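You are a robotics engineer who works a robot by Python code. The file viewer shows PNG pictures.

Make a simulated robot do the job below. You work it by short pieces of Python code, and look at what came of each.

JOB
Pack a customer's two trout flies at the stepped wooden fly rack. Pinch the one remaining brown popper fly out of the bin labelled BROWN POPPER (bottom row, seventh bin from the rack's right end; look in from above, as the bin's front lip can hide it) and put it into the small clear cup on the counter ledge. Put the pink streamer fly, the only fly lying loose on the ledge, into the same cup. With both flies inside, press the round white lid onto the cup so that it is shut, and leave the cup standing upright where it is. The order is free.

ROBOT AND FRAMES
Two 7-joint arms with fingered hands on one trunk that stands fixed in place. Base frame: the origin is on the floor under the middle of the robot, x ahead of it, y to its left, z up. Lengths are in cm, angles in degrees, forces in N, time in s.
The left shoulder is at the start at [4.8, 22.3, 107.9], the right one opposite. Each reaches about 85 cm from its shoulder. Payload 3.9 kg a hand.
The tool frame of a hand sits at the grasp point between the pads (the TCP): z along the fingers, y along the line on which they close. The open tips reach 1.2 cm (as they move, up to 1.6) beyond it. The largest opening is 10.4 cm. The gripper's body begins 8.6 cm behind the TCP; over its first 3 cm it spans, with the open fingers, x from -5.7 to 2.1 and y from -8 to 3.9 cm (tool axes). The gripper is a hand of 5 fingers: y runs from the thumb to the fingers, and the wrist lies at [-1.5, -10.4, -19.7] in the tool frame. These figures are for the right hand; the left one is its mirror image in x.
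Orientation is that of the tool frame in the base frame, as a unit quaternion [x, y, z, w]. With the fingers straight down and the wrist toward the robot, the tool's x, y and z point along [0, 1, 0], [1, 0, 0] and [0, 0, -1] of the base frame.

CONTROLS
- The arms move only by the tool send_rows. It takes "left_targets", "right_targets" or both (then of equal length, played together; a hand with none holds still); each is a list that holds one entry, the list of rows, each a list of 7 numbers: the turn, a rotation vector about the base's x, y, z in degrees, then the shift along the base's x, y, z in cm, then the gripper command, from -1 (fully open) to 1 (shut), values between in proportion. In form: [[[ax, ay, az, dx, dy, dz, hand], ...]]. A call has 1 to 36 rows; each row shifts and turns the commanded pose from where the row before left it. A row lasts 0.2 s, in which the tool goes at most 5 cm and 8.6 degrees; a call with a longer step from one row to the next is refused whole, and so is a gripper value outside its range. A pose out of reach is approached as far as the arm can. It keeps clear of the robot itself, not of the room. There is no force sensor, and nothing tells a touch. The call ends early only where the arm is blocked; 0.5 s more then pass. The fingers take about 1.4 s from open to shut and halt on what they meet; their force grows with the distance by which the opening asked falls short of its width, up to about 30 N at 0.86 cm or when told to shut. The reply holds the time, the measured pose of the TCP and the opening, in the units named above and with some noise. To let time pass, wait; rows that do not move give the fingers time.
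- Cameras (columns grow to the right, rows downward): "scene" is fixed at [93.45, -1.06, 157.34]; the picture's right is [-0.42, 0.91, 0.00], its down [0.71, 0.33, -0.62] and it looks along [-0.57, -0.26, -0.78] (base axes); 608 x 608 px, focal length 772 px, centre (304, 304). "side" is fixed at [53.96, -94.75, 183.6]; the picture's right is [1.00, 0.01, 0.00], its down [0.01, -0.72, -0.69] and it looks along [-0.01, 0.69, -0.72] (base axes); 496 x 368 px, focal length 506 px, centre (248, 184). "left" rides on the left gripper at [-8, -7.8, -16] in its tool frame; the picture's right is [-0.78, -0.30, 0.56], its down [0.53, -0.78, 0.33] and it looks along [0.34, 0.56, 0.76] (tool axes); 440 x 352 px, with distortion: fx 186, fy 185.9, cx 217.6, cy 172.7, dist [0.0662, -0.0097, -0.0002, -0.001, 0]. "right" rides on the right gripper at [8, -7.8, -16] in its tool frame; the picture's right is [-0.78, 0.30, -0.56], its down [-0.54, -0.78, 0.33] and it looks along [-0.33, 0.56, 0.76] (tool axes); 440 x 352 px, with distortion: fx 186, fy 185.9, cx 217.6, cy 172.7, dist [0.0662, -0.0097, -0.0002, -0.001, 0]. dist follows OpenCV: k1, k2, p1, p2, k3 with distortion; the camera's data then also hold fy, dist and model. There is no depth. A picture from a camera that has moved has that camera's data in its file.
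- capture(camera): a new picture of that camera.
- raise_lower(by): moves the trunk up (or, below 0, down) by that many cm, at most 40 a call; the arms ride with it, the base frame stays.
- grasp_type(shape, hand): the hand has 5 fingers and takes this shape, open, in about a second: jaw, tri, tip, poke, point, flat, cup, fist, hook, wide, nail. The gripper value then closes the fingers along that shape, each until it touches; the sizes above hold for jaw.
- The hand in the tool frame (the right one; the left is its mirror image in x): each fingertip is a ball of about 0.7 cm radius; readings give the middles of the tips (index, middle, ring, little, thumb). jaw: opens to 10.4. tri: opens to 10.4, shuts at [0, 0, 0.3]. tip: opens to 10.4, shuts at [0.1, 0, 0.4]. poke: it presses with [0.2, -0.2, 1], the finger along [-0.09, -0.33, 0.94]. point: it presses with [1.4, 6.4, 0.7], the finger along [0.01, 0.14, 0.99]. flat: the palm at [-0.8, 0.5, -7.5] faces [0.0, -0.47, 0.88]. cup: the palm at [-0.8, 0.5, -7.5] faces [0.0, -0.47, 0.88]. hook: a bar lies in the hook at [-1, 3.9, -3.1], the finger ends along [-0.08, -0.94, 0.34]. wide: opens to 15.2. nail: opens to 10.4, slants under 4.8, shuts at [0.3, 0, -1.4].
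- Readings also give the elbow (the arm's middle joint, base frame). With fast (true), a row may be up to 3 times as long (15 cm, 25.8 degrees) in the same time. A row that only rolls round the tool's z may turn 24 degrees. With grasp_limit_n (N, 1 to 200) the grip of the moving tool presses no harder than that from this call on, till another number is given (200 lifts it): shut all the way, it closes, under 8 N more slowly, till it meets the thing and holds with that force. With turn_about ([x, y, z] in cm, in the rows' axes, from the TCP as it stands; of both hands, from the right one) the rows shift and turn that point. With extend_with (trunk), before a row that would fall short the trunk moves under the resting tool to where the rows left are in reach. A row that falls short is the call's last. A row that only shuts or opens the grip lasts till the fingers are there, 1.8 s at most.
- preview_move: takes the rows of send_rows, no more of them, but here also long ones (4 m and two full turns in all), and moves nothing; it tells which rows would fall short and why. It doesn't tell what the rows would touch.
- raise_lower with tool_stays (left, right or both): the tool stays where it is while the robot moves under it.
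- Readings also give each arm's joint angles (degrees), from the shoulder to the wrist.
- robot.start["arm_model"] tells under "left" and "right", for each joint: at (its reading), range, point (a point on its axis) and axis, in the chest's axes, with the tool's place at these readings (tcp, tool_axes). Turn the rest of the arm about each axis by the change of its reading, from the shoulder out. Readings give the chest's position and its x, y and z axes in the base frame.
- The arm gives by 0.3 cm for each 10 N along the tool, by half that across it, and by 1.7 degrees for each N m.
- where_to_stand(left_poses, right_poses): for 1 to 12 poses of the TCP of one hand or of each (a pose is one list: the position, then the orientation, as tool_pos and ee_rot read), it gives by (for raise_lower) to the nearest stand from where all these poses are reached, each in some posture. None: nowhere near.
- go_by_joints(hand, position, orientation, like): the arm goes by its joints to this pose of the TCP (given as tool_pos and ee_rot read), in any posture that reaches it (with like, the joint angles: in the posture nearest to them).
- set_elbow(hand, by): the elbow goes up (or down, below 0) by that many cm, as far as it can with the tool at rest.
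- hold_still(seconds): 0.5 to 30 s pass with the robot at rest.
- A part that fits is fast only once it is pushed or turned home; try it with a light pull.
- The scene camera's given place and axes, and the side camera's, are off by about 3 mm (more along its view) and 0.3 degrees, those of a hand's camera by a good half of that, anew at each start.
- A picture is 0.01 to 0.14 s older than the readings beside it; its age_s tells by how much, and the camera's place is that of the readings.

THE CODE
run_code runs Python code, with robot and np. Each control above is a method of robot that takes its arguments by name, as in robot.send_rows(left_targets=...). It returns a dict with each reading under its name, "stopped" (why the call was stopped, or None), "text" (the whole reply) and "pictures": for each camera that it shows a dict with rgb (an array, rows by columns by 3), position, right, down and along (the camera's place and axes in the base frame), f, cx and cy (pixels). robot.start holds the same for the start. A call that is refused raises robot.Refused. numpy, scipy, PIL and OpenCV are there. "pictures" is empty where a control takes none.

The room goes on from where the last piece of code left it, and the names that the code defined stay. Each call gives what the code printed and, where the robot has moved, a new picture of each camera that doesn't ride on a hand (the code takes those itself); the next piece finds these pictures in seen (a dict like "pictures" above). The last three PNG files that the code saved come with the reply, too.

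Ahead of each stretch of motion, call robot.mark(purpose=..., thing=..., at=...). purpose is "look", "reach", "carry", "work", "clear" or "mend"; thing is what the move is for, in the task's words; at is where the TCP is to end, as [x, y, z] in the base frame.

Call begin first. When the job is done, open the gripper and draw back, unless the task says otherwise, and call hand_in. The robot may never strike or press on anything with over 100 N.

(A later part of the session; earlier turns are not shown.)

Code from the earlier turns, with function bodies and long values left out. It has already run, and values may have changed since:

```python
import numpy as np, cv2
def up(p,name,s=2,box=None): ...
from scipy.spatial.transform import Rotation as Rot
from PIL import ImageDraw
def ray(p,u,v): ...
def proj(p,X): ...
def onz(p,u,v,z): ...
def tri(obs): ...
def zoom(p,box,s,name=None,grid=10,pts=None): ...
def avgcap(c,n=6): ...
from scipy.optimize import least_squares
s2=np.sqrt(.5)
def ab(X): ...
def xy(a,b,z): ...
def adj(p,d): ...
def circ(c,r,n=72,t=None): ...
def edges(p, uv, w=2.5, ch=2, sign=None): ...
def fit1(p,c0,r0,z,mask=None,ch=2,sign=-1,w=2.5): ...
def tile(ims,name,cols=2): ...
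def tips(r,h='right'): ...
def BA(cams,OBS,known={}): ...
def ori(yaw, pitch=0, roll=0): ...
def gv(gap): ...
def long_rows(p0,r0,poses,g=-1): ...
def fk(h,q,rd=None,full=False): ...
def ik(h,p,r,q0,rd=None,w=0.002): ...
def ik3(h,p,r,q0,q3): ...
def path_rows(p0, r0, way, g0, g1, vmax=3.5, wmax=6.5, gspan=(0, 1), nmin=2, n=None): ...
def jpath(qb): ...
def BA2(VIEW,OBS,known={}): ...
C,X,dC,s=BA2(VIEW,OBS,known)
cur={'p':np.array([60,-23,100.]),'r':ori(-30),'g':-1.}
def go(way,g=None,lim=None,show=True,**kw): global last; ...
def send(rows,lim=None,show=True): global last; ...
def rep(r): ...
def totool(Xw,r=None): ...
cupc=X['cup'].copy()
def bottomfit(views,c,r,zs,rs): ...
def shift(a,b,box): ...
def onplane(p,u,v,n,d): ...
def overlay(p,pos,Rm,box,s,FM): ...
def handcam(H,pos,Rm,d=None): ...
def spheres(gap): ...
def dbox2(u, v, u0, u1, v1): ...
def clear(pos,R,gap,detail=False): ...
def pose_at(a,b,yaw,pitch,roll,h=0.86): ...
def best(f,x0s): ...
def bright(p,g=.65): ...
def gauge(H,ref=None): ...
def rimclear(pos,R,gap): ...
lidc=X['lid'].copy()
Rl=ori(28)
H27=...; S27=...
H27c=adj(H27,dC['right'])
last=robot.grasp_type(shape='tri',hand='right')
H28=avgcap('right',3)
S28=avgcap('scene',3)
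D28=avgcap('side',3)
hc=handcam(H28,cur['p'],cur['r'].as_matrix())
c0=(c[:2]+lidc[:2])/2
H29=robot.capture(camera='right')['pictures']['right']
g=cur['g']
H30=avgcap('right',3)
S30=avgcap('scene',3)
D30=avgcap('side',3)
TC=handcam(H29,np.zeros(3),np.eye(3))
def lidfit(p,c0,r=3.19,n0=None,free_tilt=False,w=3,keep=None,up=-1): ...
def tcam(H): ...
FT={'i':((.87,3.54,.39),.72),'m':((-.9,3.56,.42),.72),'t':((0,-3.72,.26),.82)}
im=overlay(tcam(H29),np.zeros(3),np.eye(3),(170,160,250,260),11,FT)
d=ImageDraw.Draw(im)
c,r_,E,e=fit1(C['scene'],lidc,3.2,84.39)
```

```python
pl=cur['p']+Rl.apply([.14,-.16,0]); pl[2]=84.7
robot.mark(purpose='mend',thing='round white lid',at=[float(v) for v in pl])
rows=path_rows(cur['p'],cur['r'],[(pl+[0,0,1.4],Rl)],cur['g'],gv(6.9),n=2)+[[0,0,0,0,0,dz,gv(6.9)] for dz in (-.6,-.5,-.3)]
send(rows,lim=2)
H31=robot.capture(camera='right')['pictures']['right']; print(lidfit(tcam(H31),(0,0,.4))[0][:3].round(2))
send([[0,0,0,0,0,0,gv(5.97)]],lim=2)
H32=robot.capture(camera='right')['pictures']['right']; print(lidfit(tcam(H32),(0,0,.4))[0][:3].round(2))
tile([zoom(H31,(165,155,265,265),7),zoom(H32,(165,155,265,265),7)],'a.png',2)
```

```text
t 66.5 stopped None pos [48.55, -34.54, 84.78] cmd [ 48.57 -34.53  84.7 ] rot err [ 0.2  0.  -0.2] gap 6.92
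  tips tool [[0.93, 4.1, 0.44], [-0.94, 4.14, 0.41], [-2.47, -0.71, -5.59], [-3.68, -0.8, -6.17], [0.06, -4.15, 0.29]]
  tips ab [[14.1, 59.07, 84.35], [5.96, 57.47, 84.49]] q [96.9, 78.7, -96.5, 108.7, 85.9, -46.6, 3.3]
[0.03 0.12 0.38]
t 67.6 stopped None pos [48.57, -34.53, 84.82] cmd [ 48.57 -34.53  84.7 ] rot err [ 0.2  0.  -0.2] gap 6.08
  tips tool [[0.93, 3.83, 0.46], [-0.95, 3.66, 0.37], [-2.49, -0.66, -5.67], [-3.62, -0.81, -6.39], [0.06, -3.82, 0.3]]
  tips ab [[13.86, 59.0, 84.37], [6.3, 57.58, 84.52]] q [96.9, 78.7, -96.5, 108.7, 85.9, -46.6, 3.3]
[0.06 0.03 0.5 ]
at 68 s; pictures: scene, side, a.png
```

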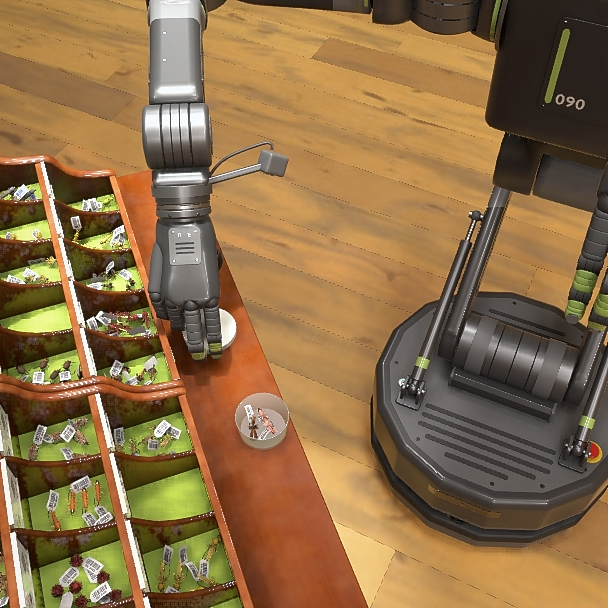

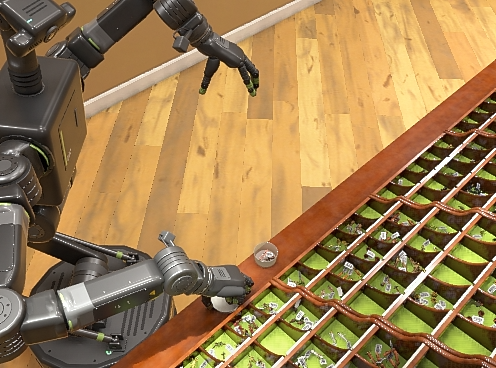

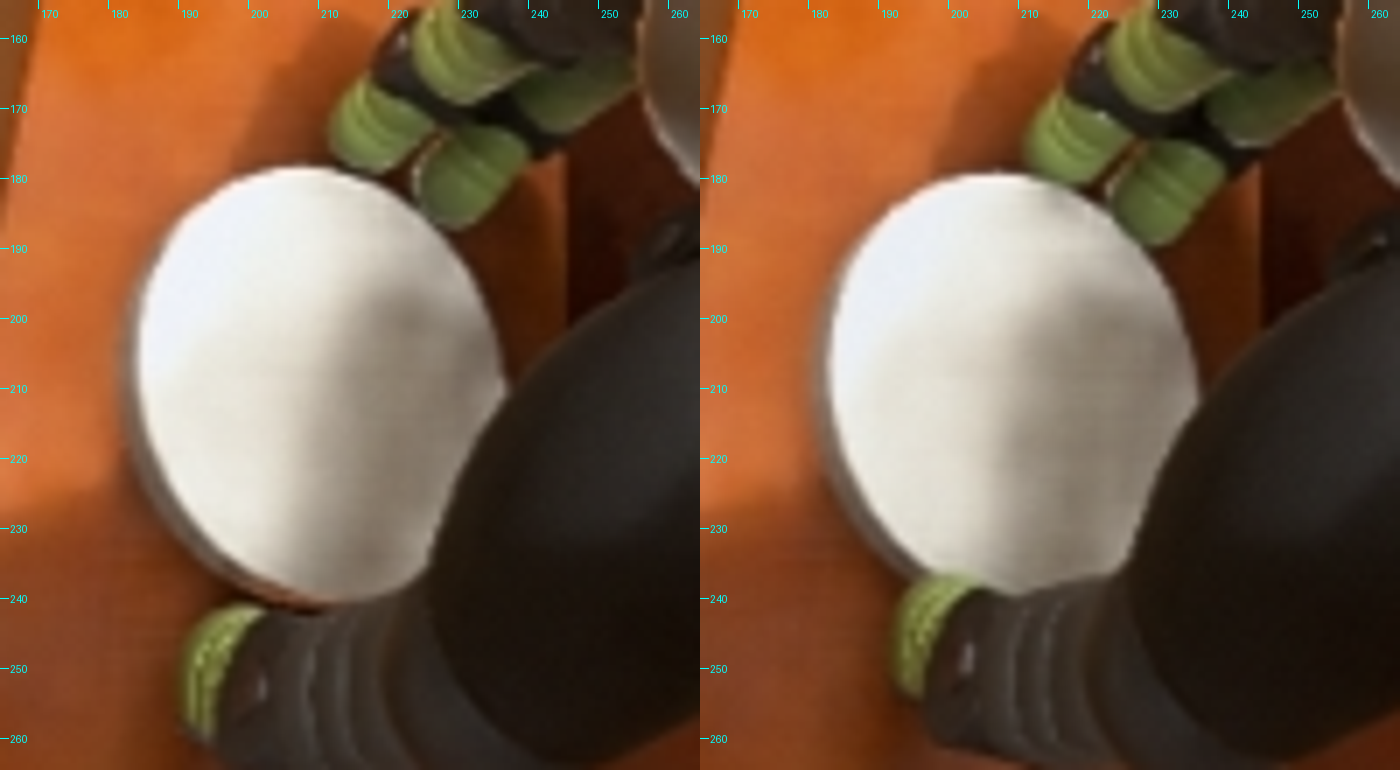

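```python
robot.mark(purpose='carry',thing='round white lid',at=[float(cupc[0]),float(cupc[1]),87.0])
g=cur['g']; send([[0,0,0,0,0,dz,g] for dz in (.4,.7,.9)])
H33=robot.capture(camera='right')['pictures']['right']; S33=robot.capture(camera='scene')['pictures']['scene']
print(lidfit(tcam(H33),(0,0,.5))[0][:3].round(2))
tile([zoom(H33,(165,155,265,265),7),zoom(S33,(160,270,260,380),7)],'a.png',2)
```

```text
t 68.8 stopped None pos [48.59, -34.56, 86.7] cmd [ 48.57 -34.53  86.7 ] rot err [ 0.2  0.  -0.2] gap 6.01
  tips tool [[0.85, 3.67, 0.42], [-0.95, 3.66, 0.37], [-2.55, -0.68, -5.92], [-3.65, -0.76, -6.41], [0.06, -3.82, 0.3]]
  tips ab [[13.68, 59.07, 86.28], [6.29, 57.61, 86.4]] q [98.4, 78.9, -94.8, 109.1, 87.3, -49.5, 3.2]
[ 0.07 -0.01  0.53]
at 69 s; pictures: scene, side, a.png
```

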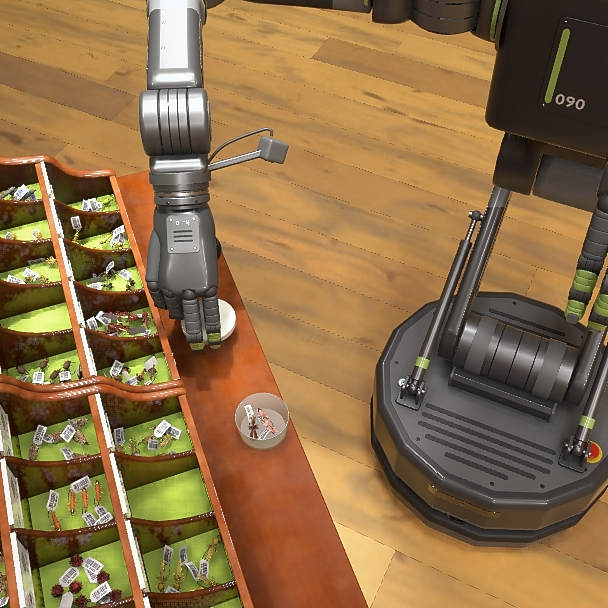

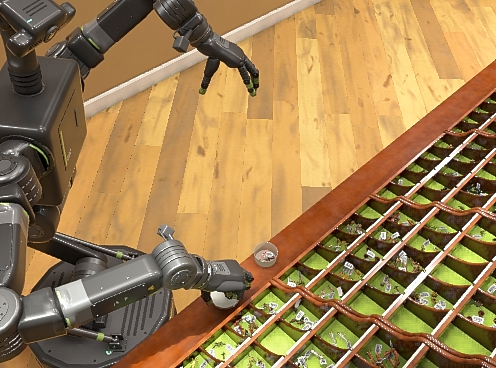

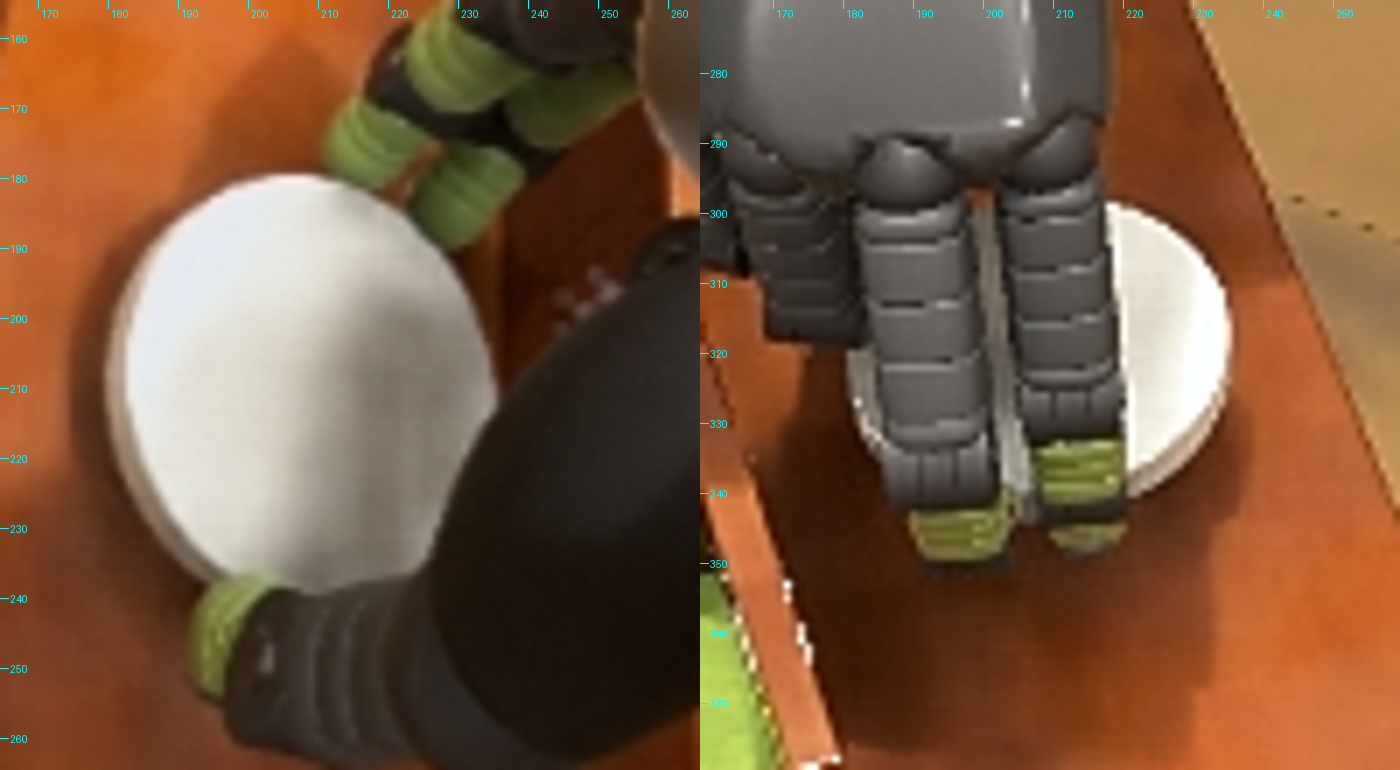

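```python
tg=np.array([57.69,-22.84,89.0])
go([(cur['p']+xy(2,-.3,2.0),Rl),(tg+xy(-3,.4,.35),Rl),(tg,Rl)],vmax=2.8)
H34=avgcap('right',3); S34=avgcap('scene',3); D34=avgcap('side',3)
zoom(H34,(155,165,255,265),10,'a.png'); tile([zoom(S34,(220,365,310,460),8),zoom(D34,(240,225,295,280),14)],'b.png')
```

```text
t 70.9 stopped None pos [57.57, -22.85, 89.15] cmd [ 57.69 -22.84  89.  ] rot err [ 0.2  0.  -0.2] gap 5.97
  tips tool [[0.85, 3.67, 0.42], [-0.95, 3.66, 0.37], [-2.54, -0.71, -5.48], [-3.53, -0.81, -6.11], [0.0, -3.7, 0.25]]
  tips ab [[28.31, 57.14, 88.73], [21.02, 55.77, 88.9]] q [101.4, 54.4, -95.6, 96.6, 81.5, -51.9, 18.2]
at 71 s; pictures: scene, side, a.png, b.png
```

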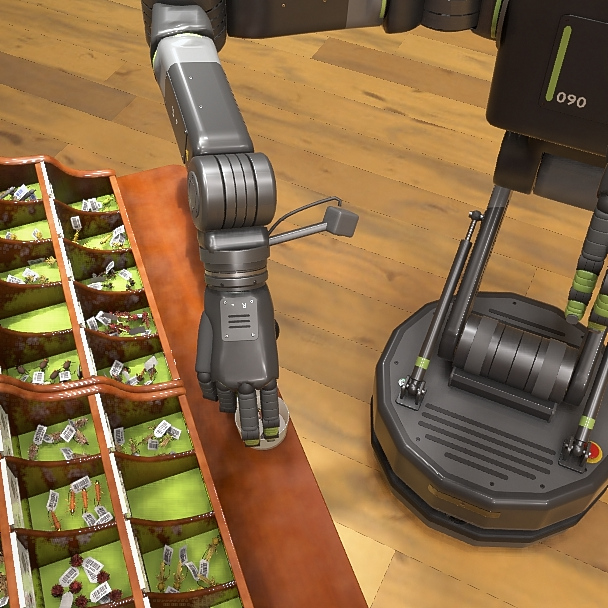

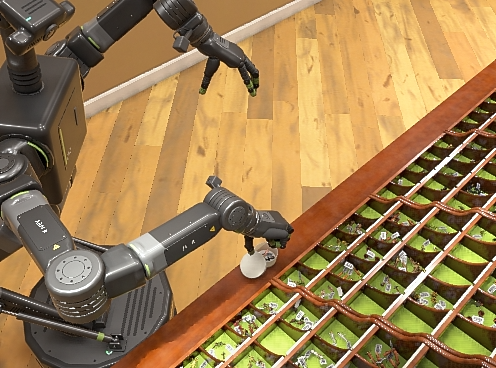

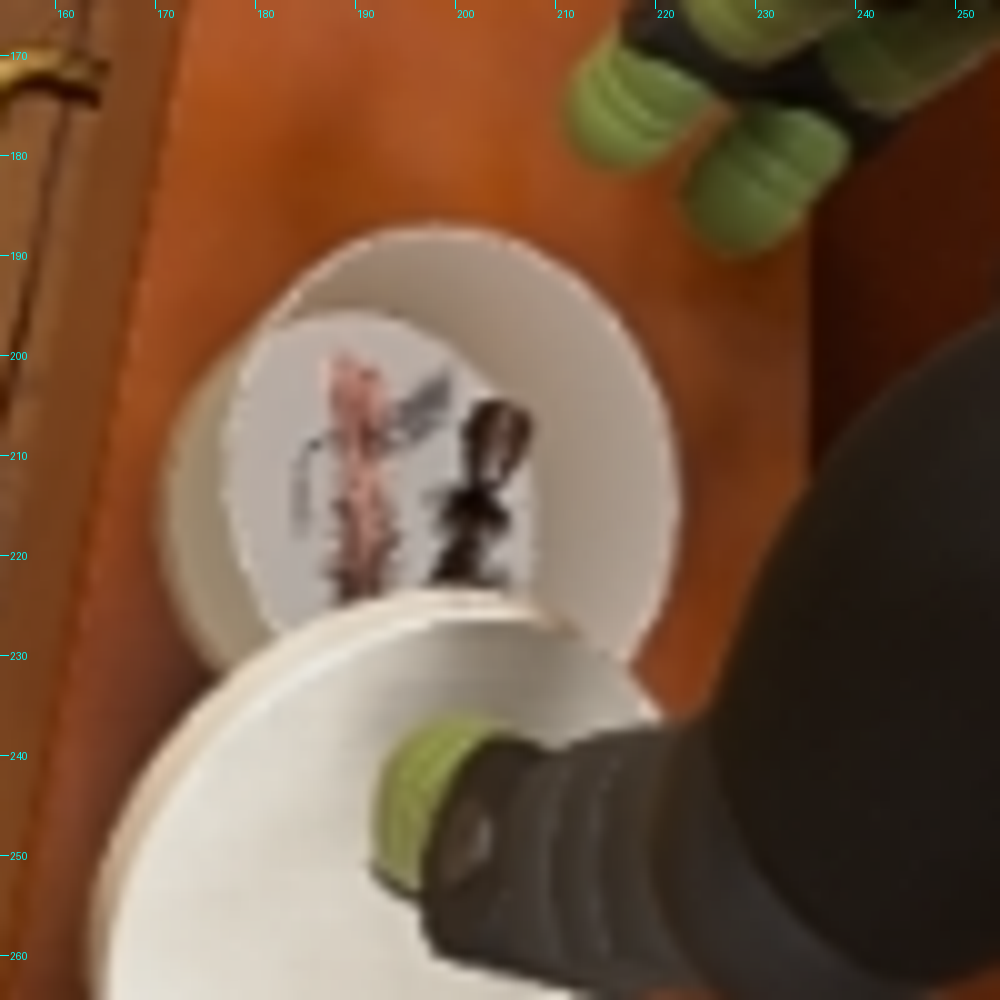

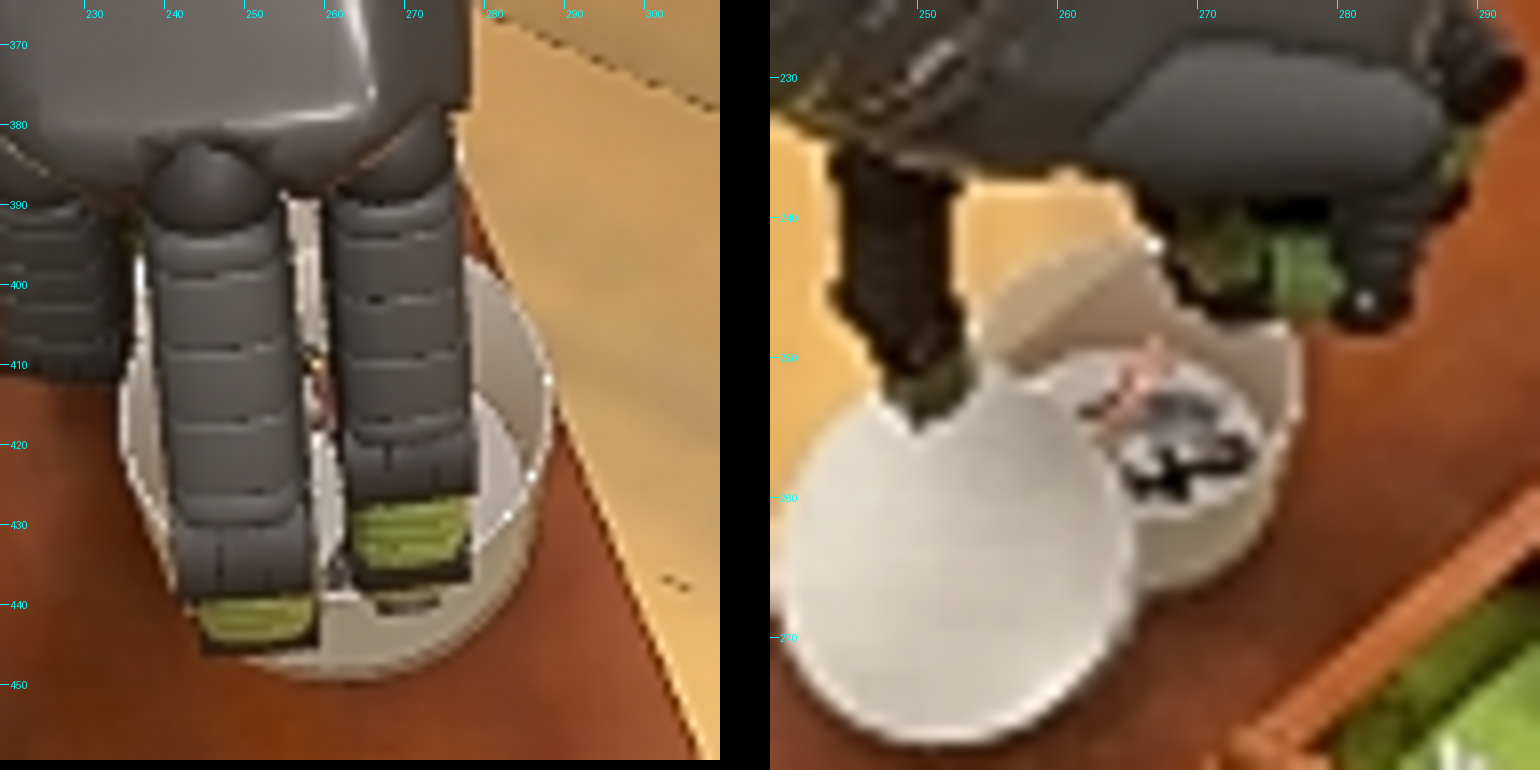

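```python
H34=avgcap('right',4); S34=avgcap('scene',4); D34=avgcap('side',4); L34=avgcap('left',4)
zoom(H34,(150,175,260,310),8,'a.png'); tile([zoom(D34,(232,235,287,285),14),zoom(L34,(350,95,440,170),9)],'b.png'); zoom(S34,(200,340,310,460),8,'c.png')
```

```text
at 71 s; pictures: a.png, b.png, c.png
```

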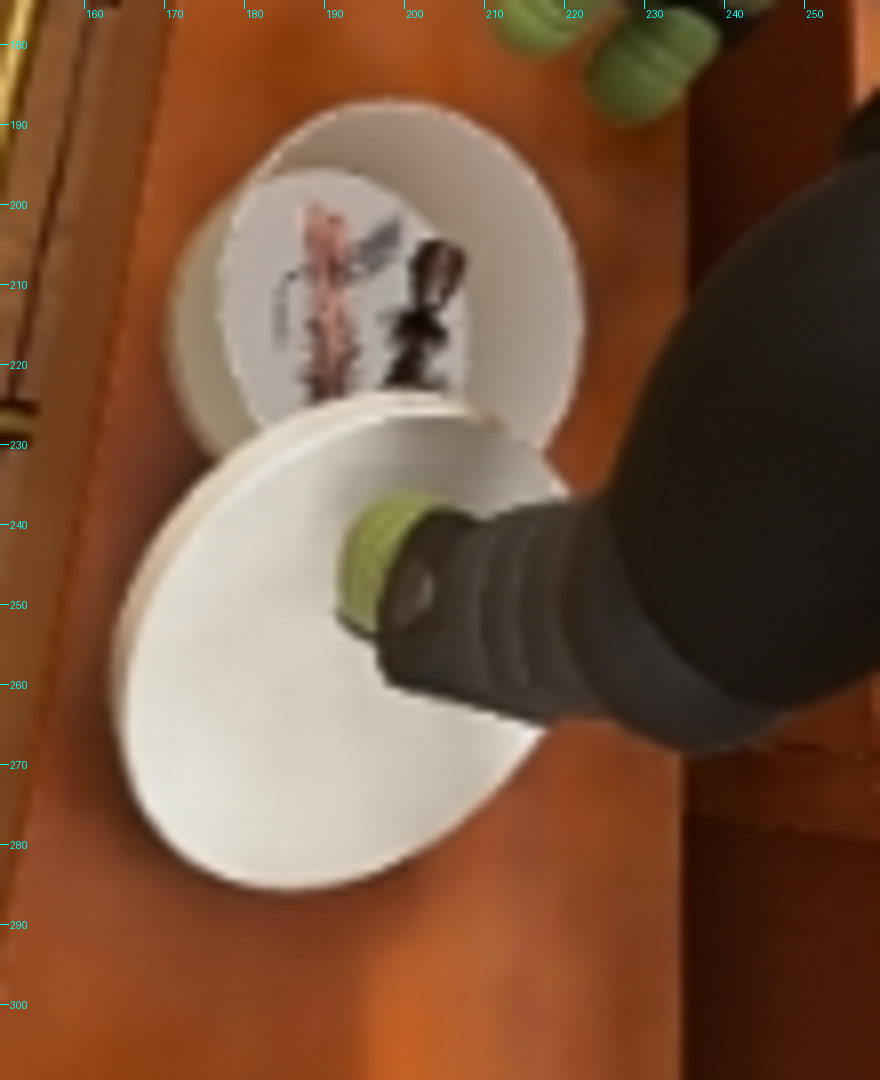

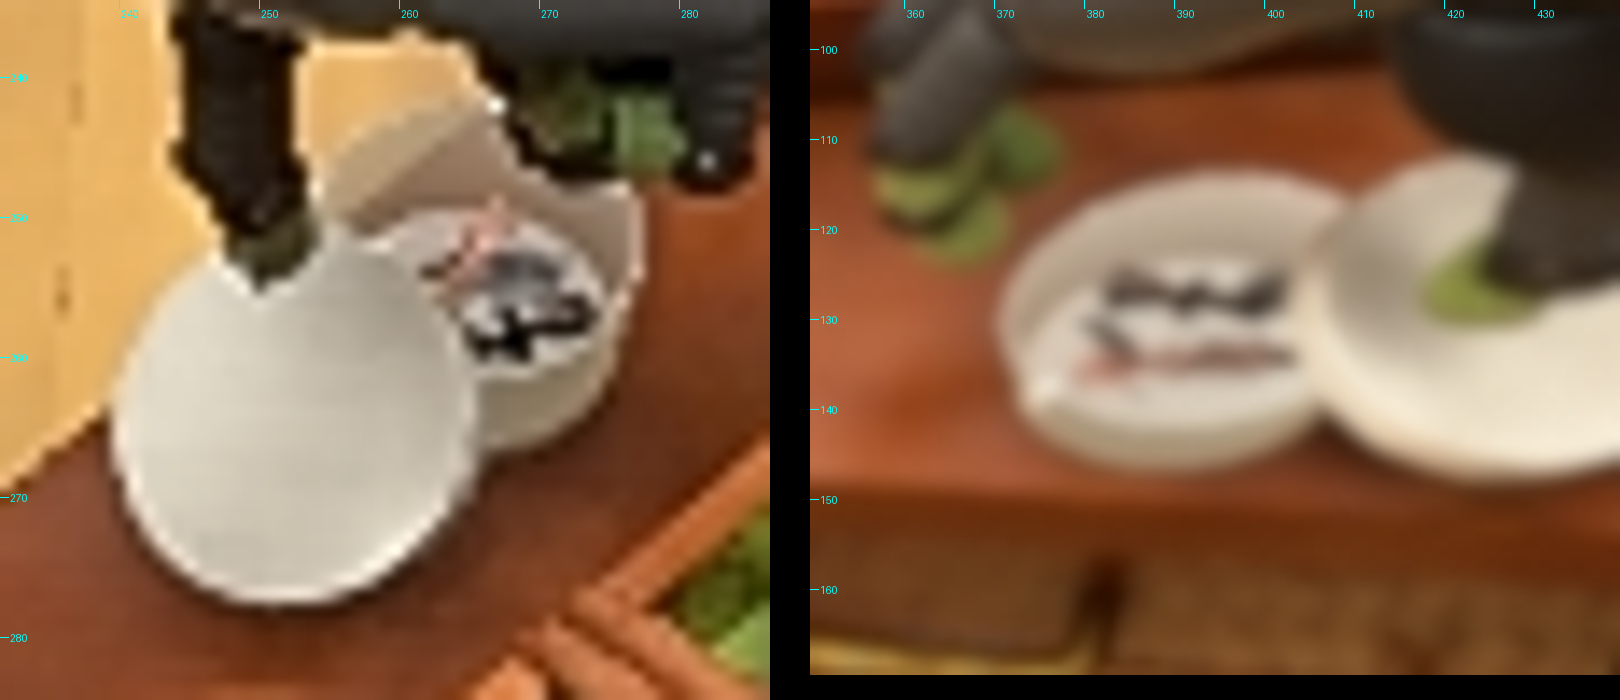

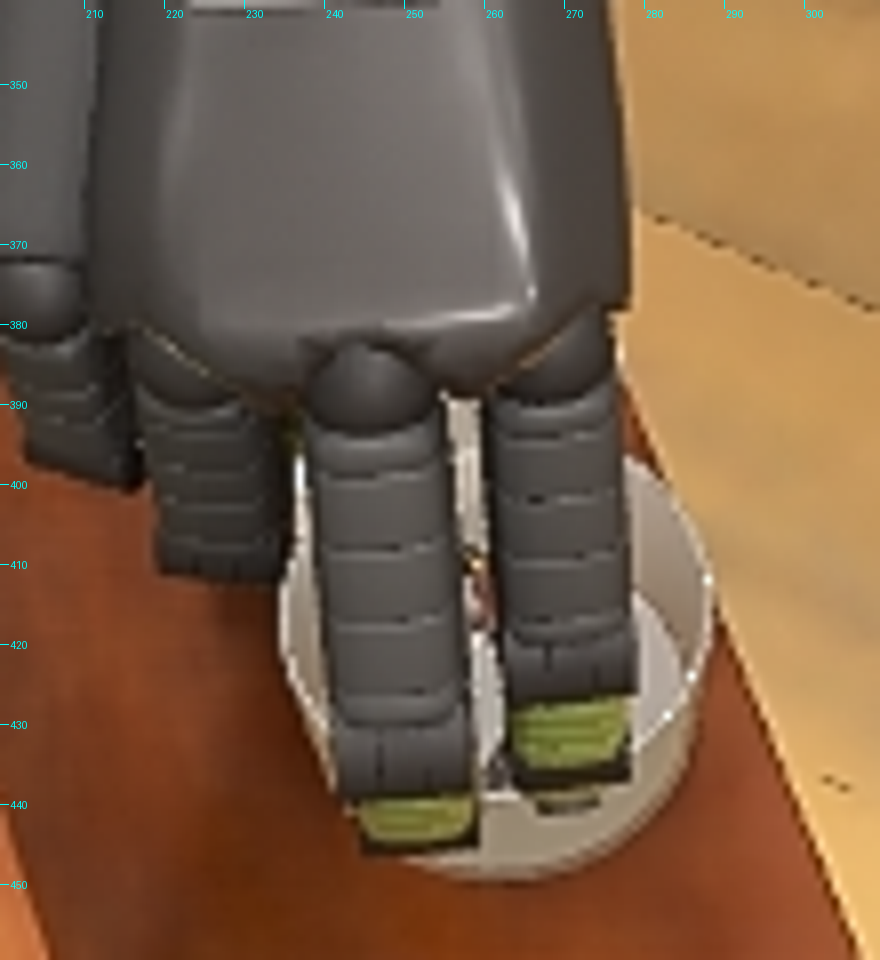

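```python
from scipy.spatial import ConvexHull
def lidpts(x,r=3.19,h=.68,n=180):
    t=np.linspace(0,2*np.pi,n,endpoint=False); Rq=Rot.from_rotvec([x[3],x[4],0])
    top=np.c_[r*np.cos(t),r*np.sin(t),0*t]; return x[:3]+Rq.apply(np.vstack([top,top-[0,0,h]]))
def hull(p,x):
    uv=proj(p,lidpts(x)); hl=ConvexHull(uv); return uv[hl.vertices],hl.equations
def silfit(views,x0,w0=3,fix=None):
    x=np.array(x0,float)
    for it in range(5):
        data=[]
        for p,keep,wt in views:
            hv,_=hull(p,x); cl=np.vstack([hv,hv[:1]]); sl=np.r_[0,np.cumsum(np.linalg.norm(np.diff(cl,axis=0),axis=1))]; ss=np.linspace(0,sl[-1],90,endpoint=False)
            uv=np.c_[np.interp(ss,sl,cl[:,0]),np.interp(ss,sl,cl[:,1])]
            E,st_=edges(p,uv,w=w0 if it<2 else 1.2,ch=2,sign=-1); ok=(st_>12)&keep(E[:,0],E[:,1]); data.append((p,E[ok],wt))
        def f(q):
            o=[]
            for p,E,wt in data:
                _,eq=hull(p,q); o.append(wt*np.max(E@eq[:,:2].T+eq[:,2],axis=1))
            if fix is not None: o.append(fix(q))
            return np.concatenate(o)
        s=least_squares(f,x,loss='cauchy',f_scale=.3,diff_step=None,x_scale=[1,1,1,.2,.2]); x=s.x
    return x,data,np.median(abs(s.fun))
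H34c=handcam(H34,np.array([57.62,-22.85,89.1]),Rl.as_matrix()); D34c=adj(D34,dC['side']); L34c=adj(L34,dC['left'])
c,r_,E,e=fit1(H34c,cupc,2.88,86.44,w=2); print('cup by hand cam',c.round(2),round(r_,2))
x0=np.r_[xy(19.8,57.2,85.9),*(np.radians(30)*np.array([s2,-s2]))]
print(ab(Rot.from_rotvec([*x0[3:],0]).apply([0,0,1.])))
views=[(H34c,lambda u,v:~((u>189)&(v>234)&(v<267))&~((u>205)&(v<240)),1),(D34c,lambda u,v:(v>256)&~((u>262)&(v<268)),.7),(L34c,lambda u,v:(u<438)&((v>140)|((v<118)&(u<424))),.5)]
xl,data,e=silfit(views,x0); nl=Rot.from_rotvec([*xl[3:],0]).apply([0,0,1.])
print('top centre',xl[:3].round(2),ab(xl[:3]).round(2),'normal ab',ab(nl).round(3),'tilt',np.degrees(np.arccos(nl[2])).round(1),'res',round(e,2),'lowest',lidpts(xl)[:,2].min().round(2))
tile([zoom(H34,(155,215,230,295),8,pts=proj(H34c,lidpts(xl,n=40))),zoom(D34,(232,240,280,285),14,pts=proj(D34c,lidpts(xl,n=40))),zoom(L34,(380,100,440,160),10,pts=proj(L34c,lidpts(xl,n=40)))],'a.png',2)
```

```text
cup by hand cam [ 57.63 -22.78  86.44] 2.91
[-0.5        0.         0.8660254]
top centre [ 54.58 -26.03  86.04] [20.19 57.   86.04] normal ab [-0.501  0.001  0.866] tilt 30.1 res 0.13 lowest 83.85
at 71 s; pictures: a.png
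```

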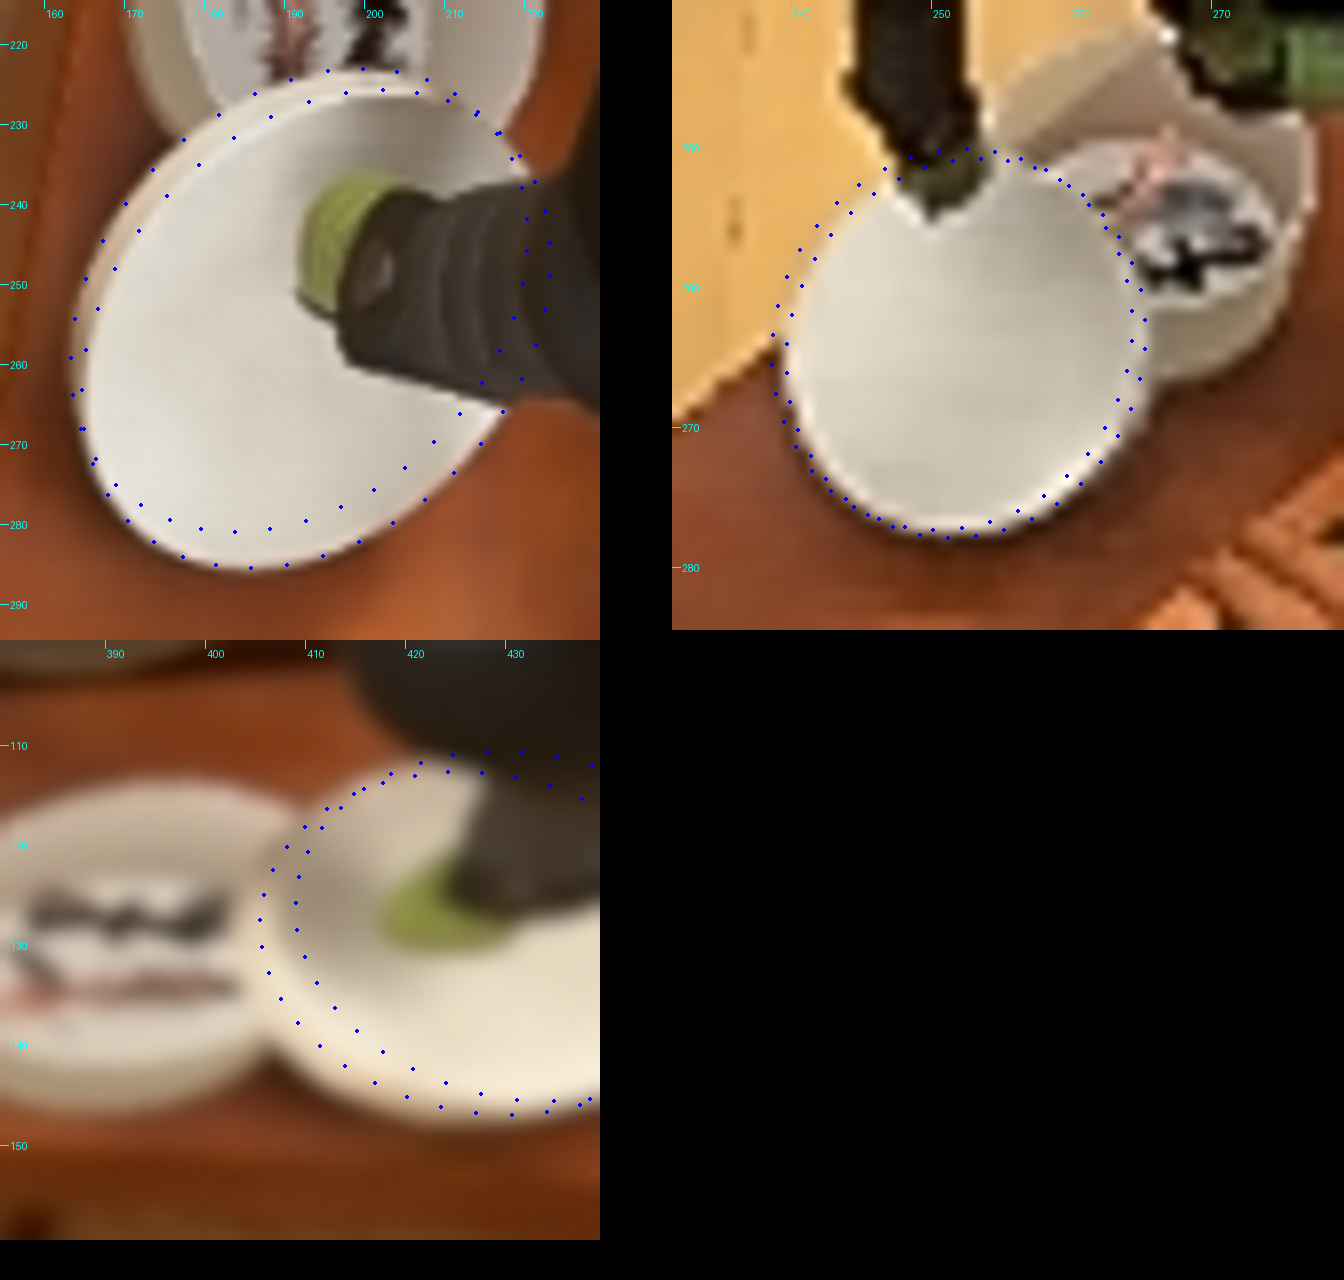

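```python
Rt=ori(-45,0,30); print(ab(Rt.apply([0,0,-1.])).round(3))
lt=xl[:3]+xy(.08,.03,-.08); gp=lt+.09*nl
robot.mark(purpose='mend',thing='round white lid',at=[float(v) for v in gp])
way=[(xy(22.3,56.9,90.0),ori(-5,0,10)),(gp+3.2*nl,ori(-43,0,29)),(gp+1.7*nl,Rt)]
rows=path_rows(cur['p'],cur['r'],way,cur['g'],gv(7.4),vmax=1.5,wmax=7.8,gspan=(0,.4))
# clearance of the three tips from the lid along the way
pp_=cur['p'].copy();rr=cur['r']; Rq=Rot.from_rotvec([*xl[3:],0]); o=[]
for r_ in rows:
    pp_=pp_+r_[3:6]; rr=Rot.from_rotvec(np.radians(r_[:3]))*rr; h=(1-r_[6])*5.2/2
    W=pp_+rr.apply([[.88,h+.68,.4],[-.9,h+.68,.4],[0,-h-.82,.3]]); Q=Rq.inv().apply(W-lt)
    o.append((np.hypot(np.maximum(np.hypot(Q[:,0],Q[:,1])-3.2,0),np.maximum(Q[:,2],0))-.8).min().round(1))
print(o)
ext=long_rows(way[-1][0],Rt,[(gp,Rt),(gp+[0,0,2.5],Rt),((cupc[0],cupc[1],88.5),ori(-45)),((cupc[0],cupc[1],86.3),ori(-45))])
pv=robot.preview_move(right_targets=[rows+ext]); print(len(rows),pv['text'][:200])
if 'every row' in pv['text'] and min(o)>.4:
    send(rows)
    H35=avgcap('right',3); S35=avgcap('scene',3); D35=avgcap('side',3)
    x,E,e=lidfit(tcam(H35),(0,0,1.8),keep=lambda E:E[:,1]<236); print(x[:3].round(2),e)
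    zoom(H35,(150,140,280,280),7,'a.png',pts=E); tile([zoom(S35,(190,340,310,460),7),zoom(D35,(225,230,290,290),13)],'b.png')
```

```text
[-0.5    0.     0.866]
[np.float64(1.5), np.float64(2.0), np.float64(2.4), np.float64(2.6), np.float64(2.8), np.float64(2.4), np.float64(2.1), np.float64(2.1), np.float64(2.2), np.float64(2.3), np.float64(2.3), np.float64(1.5), np.float64(1.1)]
13 every row is in reach
right fingertips at the last pose, as now bent (base frame): [[61.1, -24.7, 86.0], [59.8, -25.9, 86.0], [55.6, -24.0, 91.9], [54.7, -24.7, 92.6], [55.2, -20.1, 86.1]]
t 73.9 stopped None pos [53.9, -26.65, 87.66] cmd [ 54.03 -26.63  87.51] rot err [ 0.1 -0.2 -0.2] gap 7.54
  tips tool [[0.95, 4.45, 0.38], [-0.93, 4.41, 0.39], [-2.54, -0.71, -5.48], [-3.53, -0.81, -6.11], [0.0, -4.47, 0.26]]
  tips ab [[20.26, 61.41, 87.81], [19.42, 52.49, 87.43]] q [94.2, 64.6, -95.0, 121.1, 39.3, -70.3, 122.9]
[ 0.25 -0.32  1.35] 0.018407967768041322
at 74 s; pictures: scene, side, a.png, b.png
```

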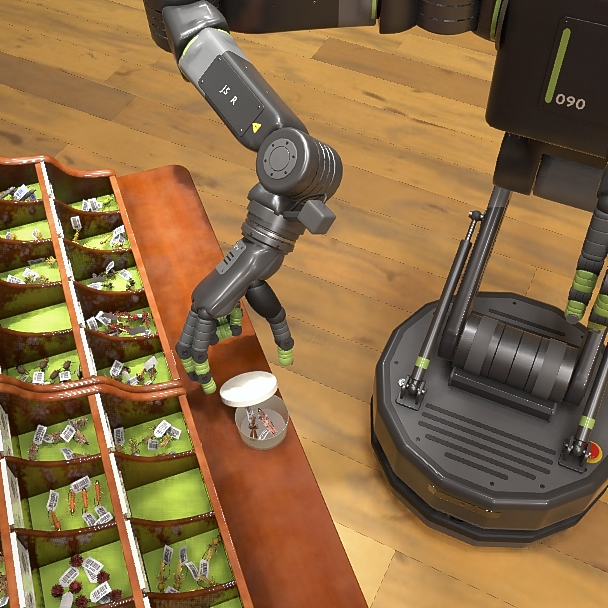

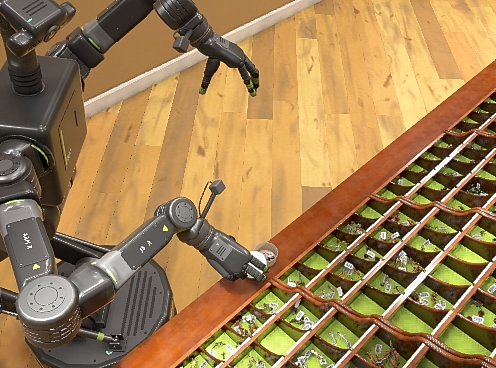

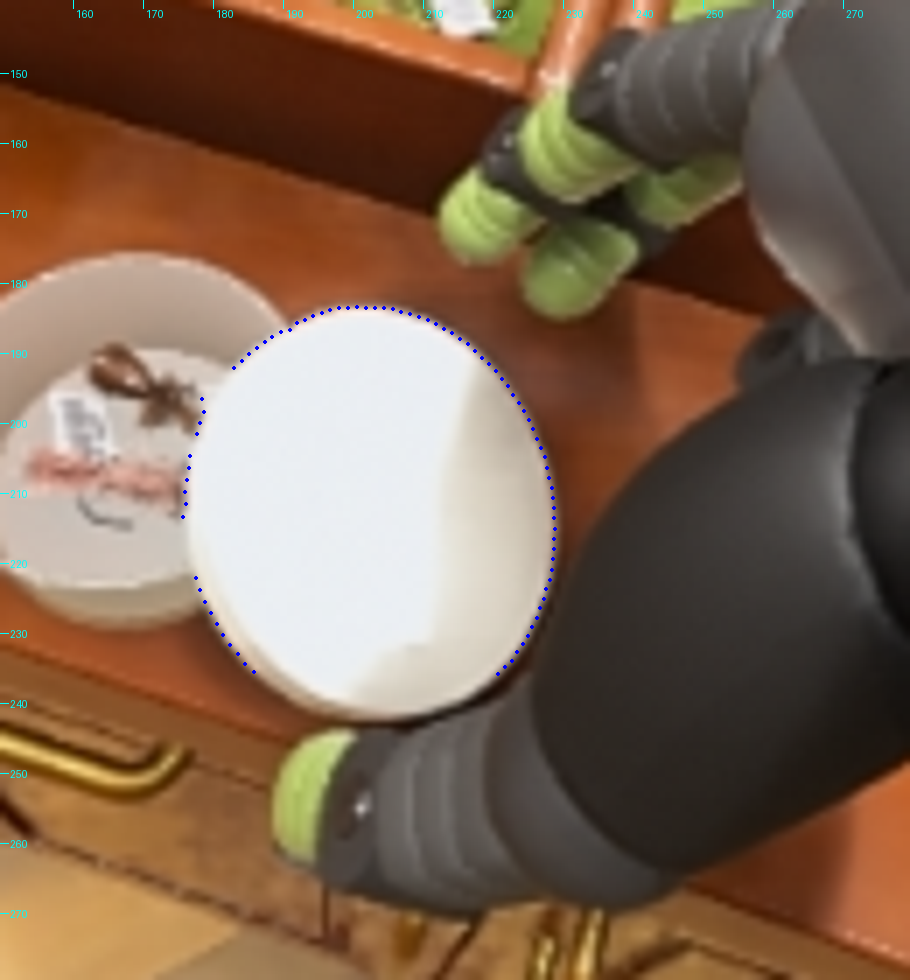

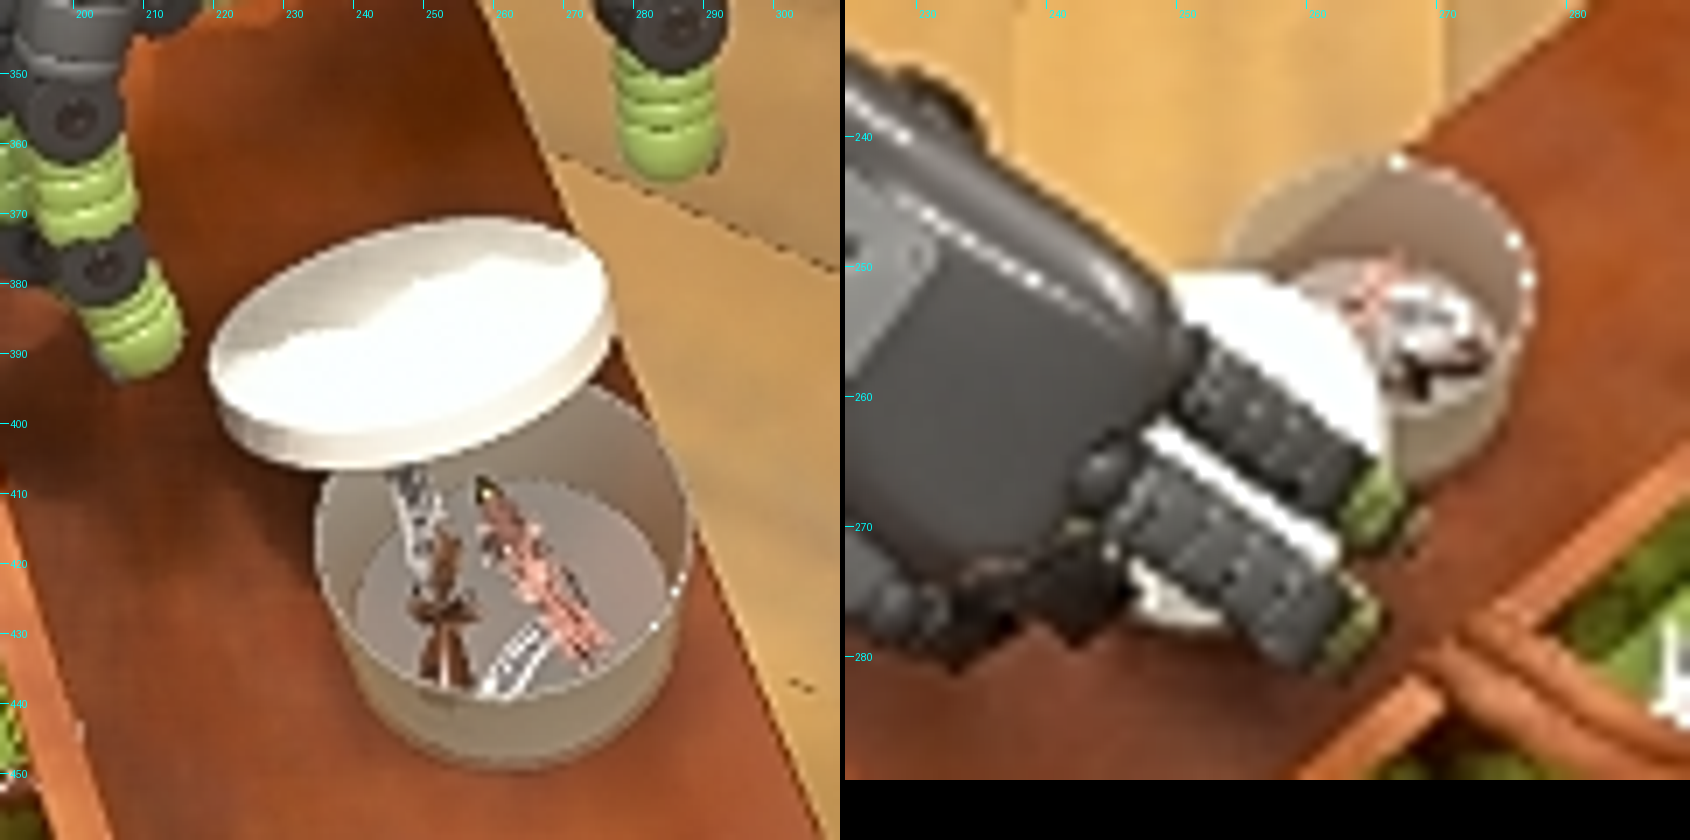

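```python
S35c=adj(S35,dC['scene'])
pos35=(np.array(last['right_tool_pos'])+cur['p'])/2; H35c=handcam(H35,pos35,Rt.as_matrix())
kH=lambda u,v:(v<240)&~((u<190)&(v<222))
xs,data,e=silfit([(S35c,lambda u,v:(v<395)|(u<232),1),(D34c,lambda u,v:(v>256)&~((u>262)&(v<268)),.7)],np.r_[lt,xl[3:]],w0=2)
print('scene+side',ab(xs[:3]).round(2),ab(Rot.from_rotvec([*xs[3:],0]).apply([0,0,1.])).round(3),round(e,2),lidpts(xs)[:,2].min().round(2),'tool',Rt.inv().apply(xs[:3]-pos35).round(2))
xh,data,e=silfit([(H35c,kH,1)],xs,w0=2.5,fix=lambda q:(q[3:]-xs[3:])*300)
print('hand',ab(xh[:3]).round(2),round(e,2),'tool',Rt.inv().apply(xh[:3]-pos35).round(2))
tp=pos35+Rt.apply([[.92,4.43,.39],[0,-4.5,.28]])
tile([zoom(H35,(165,160,245,270),8,pts=np.vstack([proj(H35c,lidpts(xh,n=40)),proj(H35c,tp)])),zoom(S35,(195,345,300,415),8,pts=np.vstack([proj(S35c,lidpts(xs,n=40)),proj(S35c,tp)]))],'a.png',2)
```

```text
scene+side [20.41 57.13 85.94] [-0.488  0.013  0.873] 0.11 83.79 tool [0.12 0.13 1.97]
hand [20.23 57.08 85.84] 0.04 tool [-0.08  0.08  1.97]
at 74 s; pictures: a.png
```

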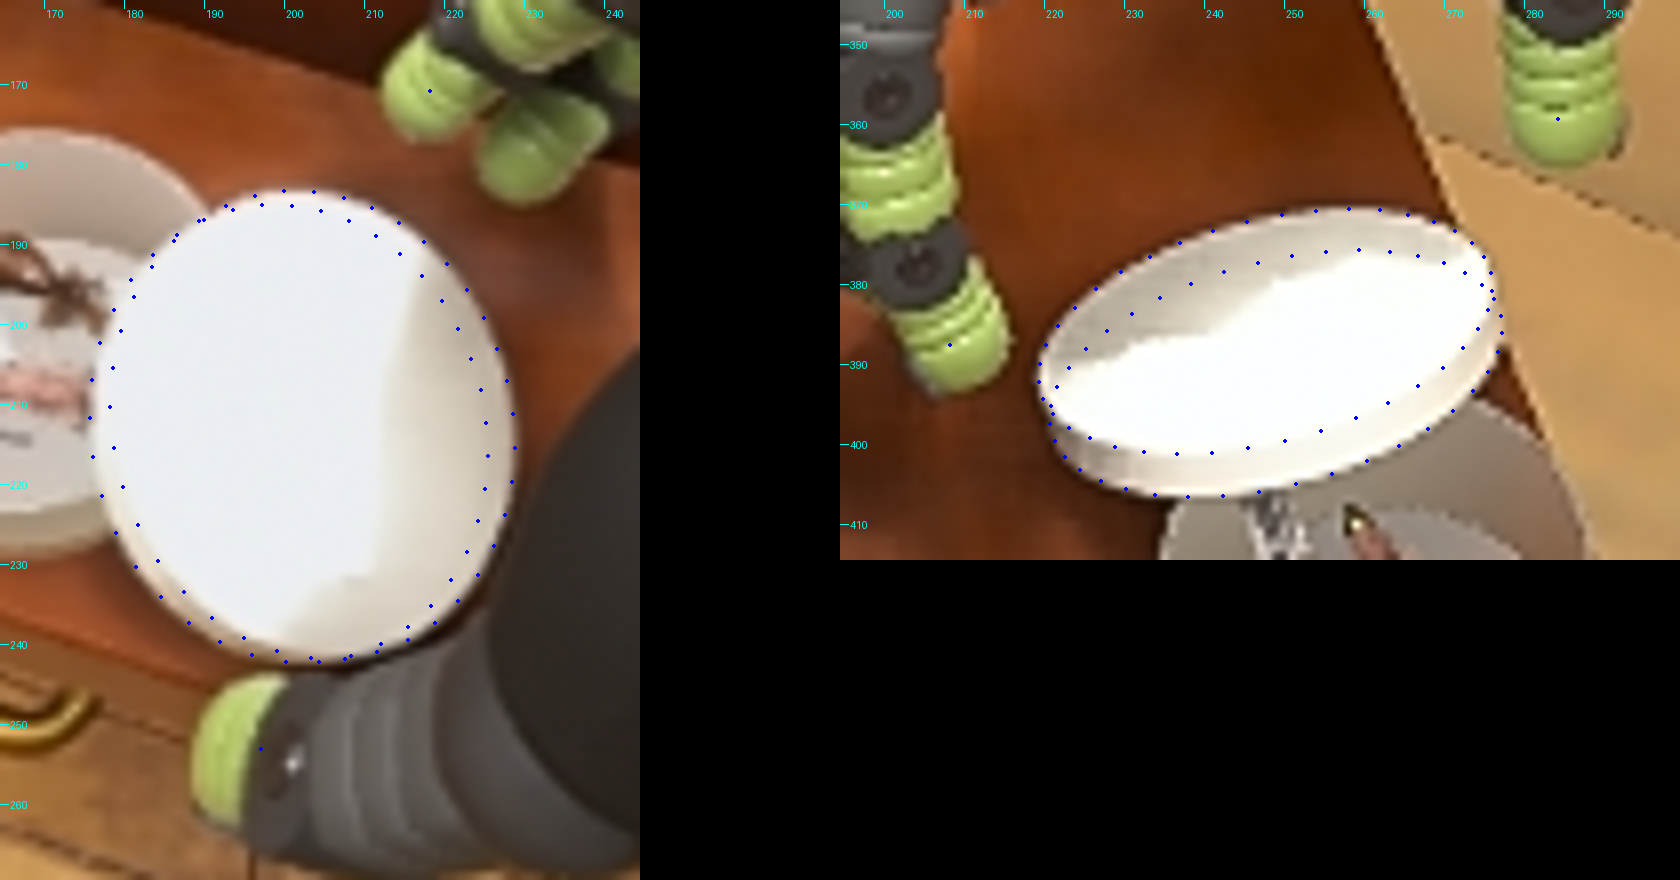

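```python
gp=cur['p']+Rt.apply([0.0,.1,1.97])
go([(gp,Rt)],g=gv(7.1),n=4)
H36=robot.capture(camera='right')['pictures']['right']; S36=robot.capture(camera='scene')['pictures']['scene']
def lid_in_tool(H,z0=0.,keep=None,tilt=300,x0=None):
    # fit in a frame with the tool pointing down
    Rv=ori(0); hc=handcam(H,np.zeros(3),Rv.as_matrix())
    k=keep or (lambda u,v:(v<233)&~((u>209)&(v<196))&~((u>228)&(v>205)))
    x,data,e=silfit([(hc,k,1)],[0,0,-z0,0,0] if x0 is None else x0,w0=2.5,fix=lambda q:q[3:]*tilt)
    return Rv.inv().apply(x[:3]).round(2),np.degrees(Rv.inv().apply([*x[3:],0]))[:2].round(1),round(e,2),proj(hc,lidpts(x,n=40))
o=lid_in_tool(H36); print(o[:3])
if abs(o[0][2])<.2:
    send([[0,0,0,0,0,0,gv(5.9)]],lim=3)
H37=robot.capture(camera='right')['pictures']['right']; S37=robot.capture(camera='scene')['pictures']['scene']
o2=lid_in_tool(H37); print(o2[:3])
tile([zoom(H36,(170,160,255,265),7,pts=o[3]),zoom(H37,(170,160,255,265),7,pts=o2[3])],'a.png',2); tile([zoom(S36,(195,345,300,415),8),zoom(S37,(195,345,300,415),8)],'b.png',2)
```

```text
t 75.1 stopped None pos [54.83, -25.94, 85.81] cmd [ 54.8 -26.   85.8] rot err [-0.  -0.   0.1] gap 7.2
  tips tool [[1.08, 4.21, 0.36], [-0.92, 4.17, 0.39], [-2.54, -0.71, -5.48], [-3.65, -0.85, -6.13], [-0.02, -4.25, 0.25]]
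  tips ab [[21.55, 61.32, 86.04], [20.53, 52.86, 85.58]] q [94.6, 62.3, -98.4, 119.1, 37.2, -68.7, 125.5]
(array([-0.06,  0.03, -0.11]), array([0., 0.]), np.float64(0.09))
t 76.2 stopped None pos [54.82, -25.95, 85.83] cmd [ 54.8 -26.   85.8] rot err [ 0.2 -0.1 -0. ] gap 6.04
  tips tool [[0.94, 3.62, 0.37], [-0.91, 3.56, 0.43], [-2.51, -0.67, -6.08], [-3.6, -0.69, -6.64], [0.04, -3.82, 0.25]]
  tips ab [[21.41, 60.73, 85.98], [20.58, 53.29, 85.64]] q [94.6, 62.4, -98.4, 119.2, 37.2, -68.7, 125.5]
(array([ 0.02, -0.2 , -0.41]), array([-0., -0.]), np.float64(0.09))
at 76 s; pictures: scene, side, a.png, b.png
```

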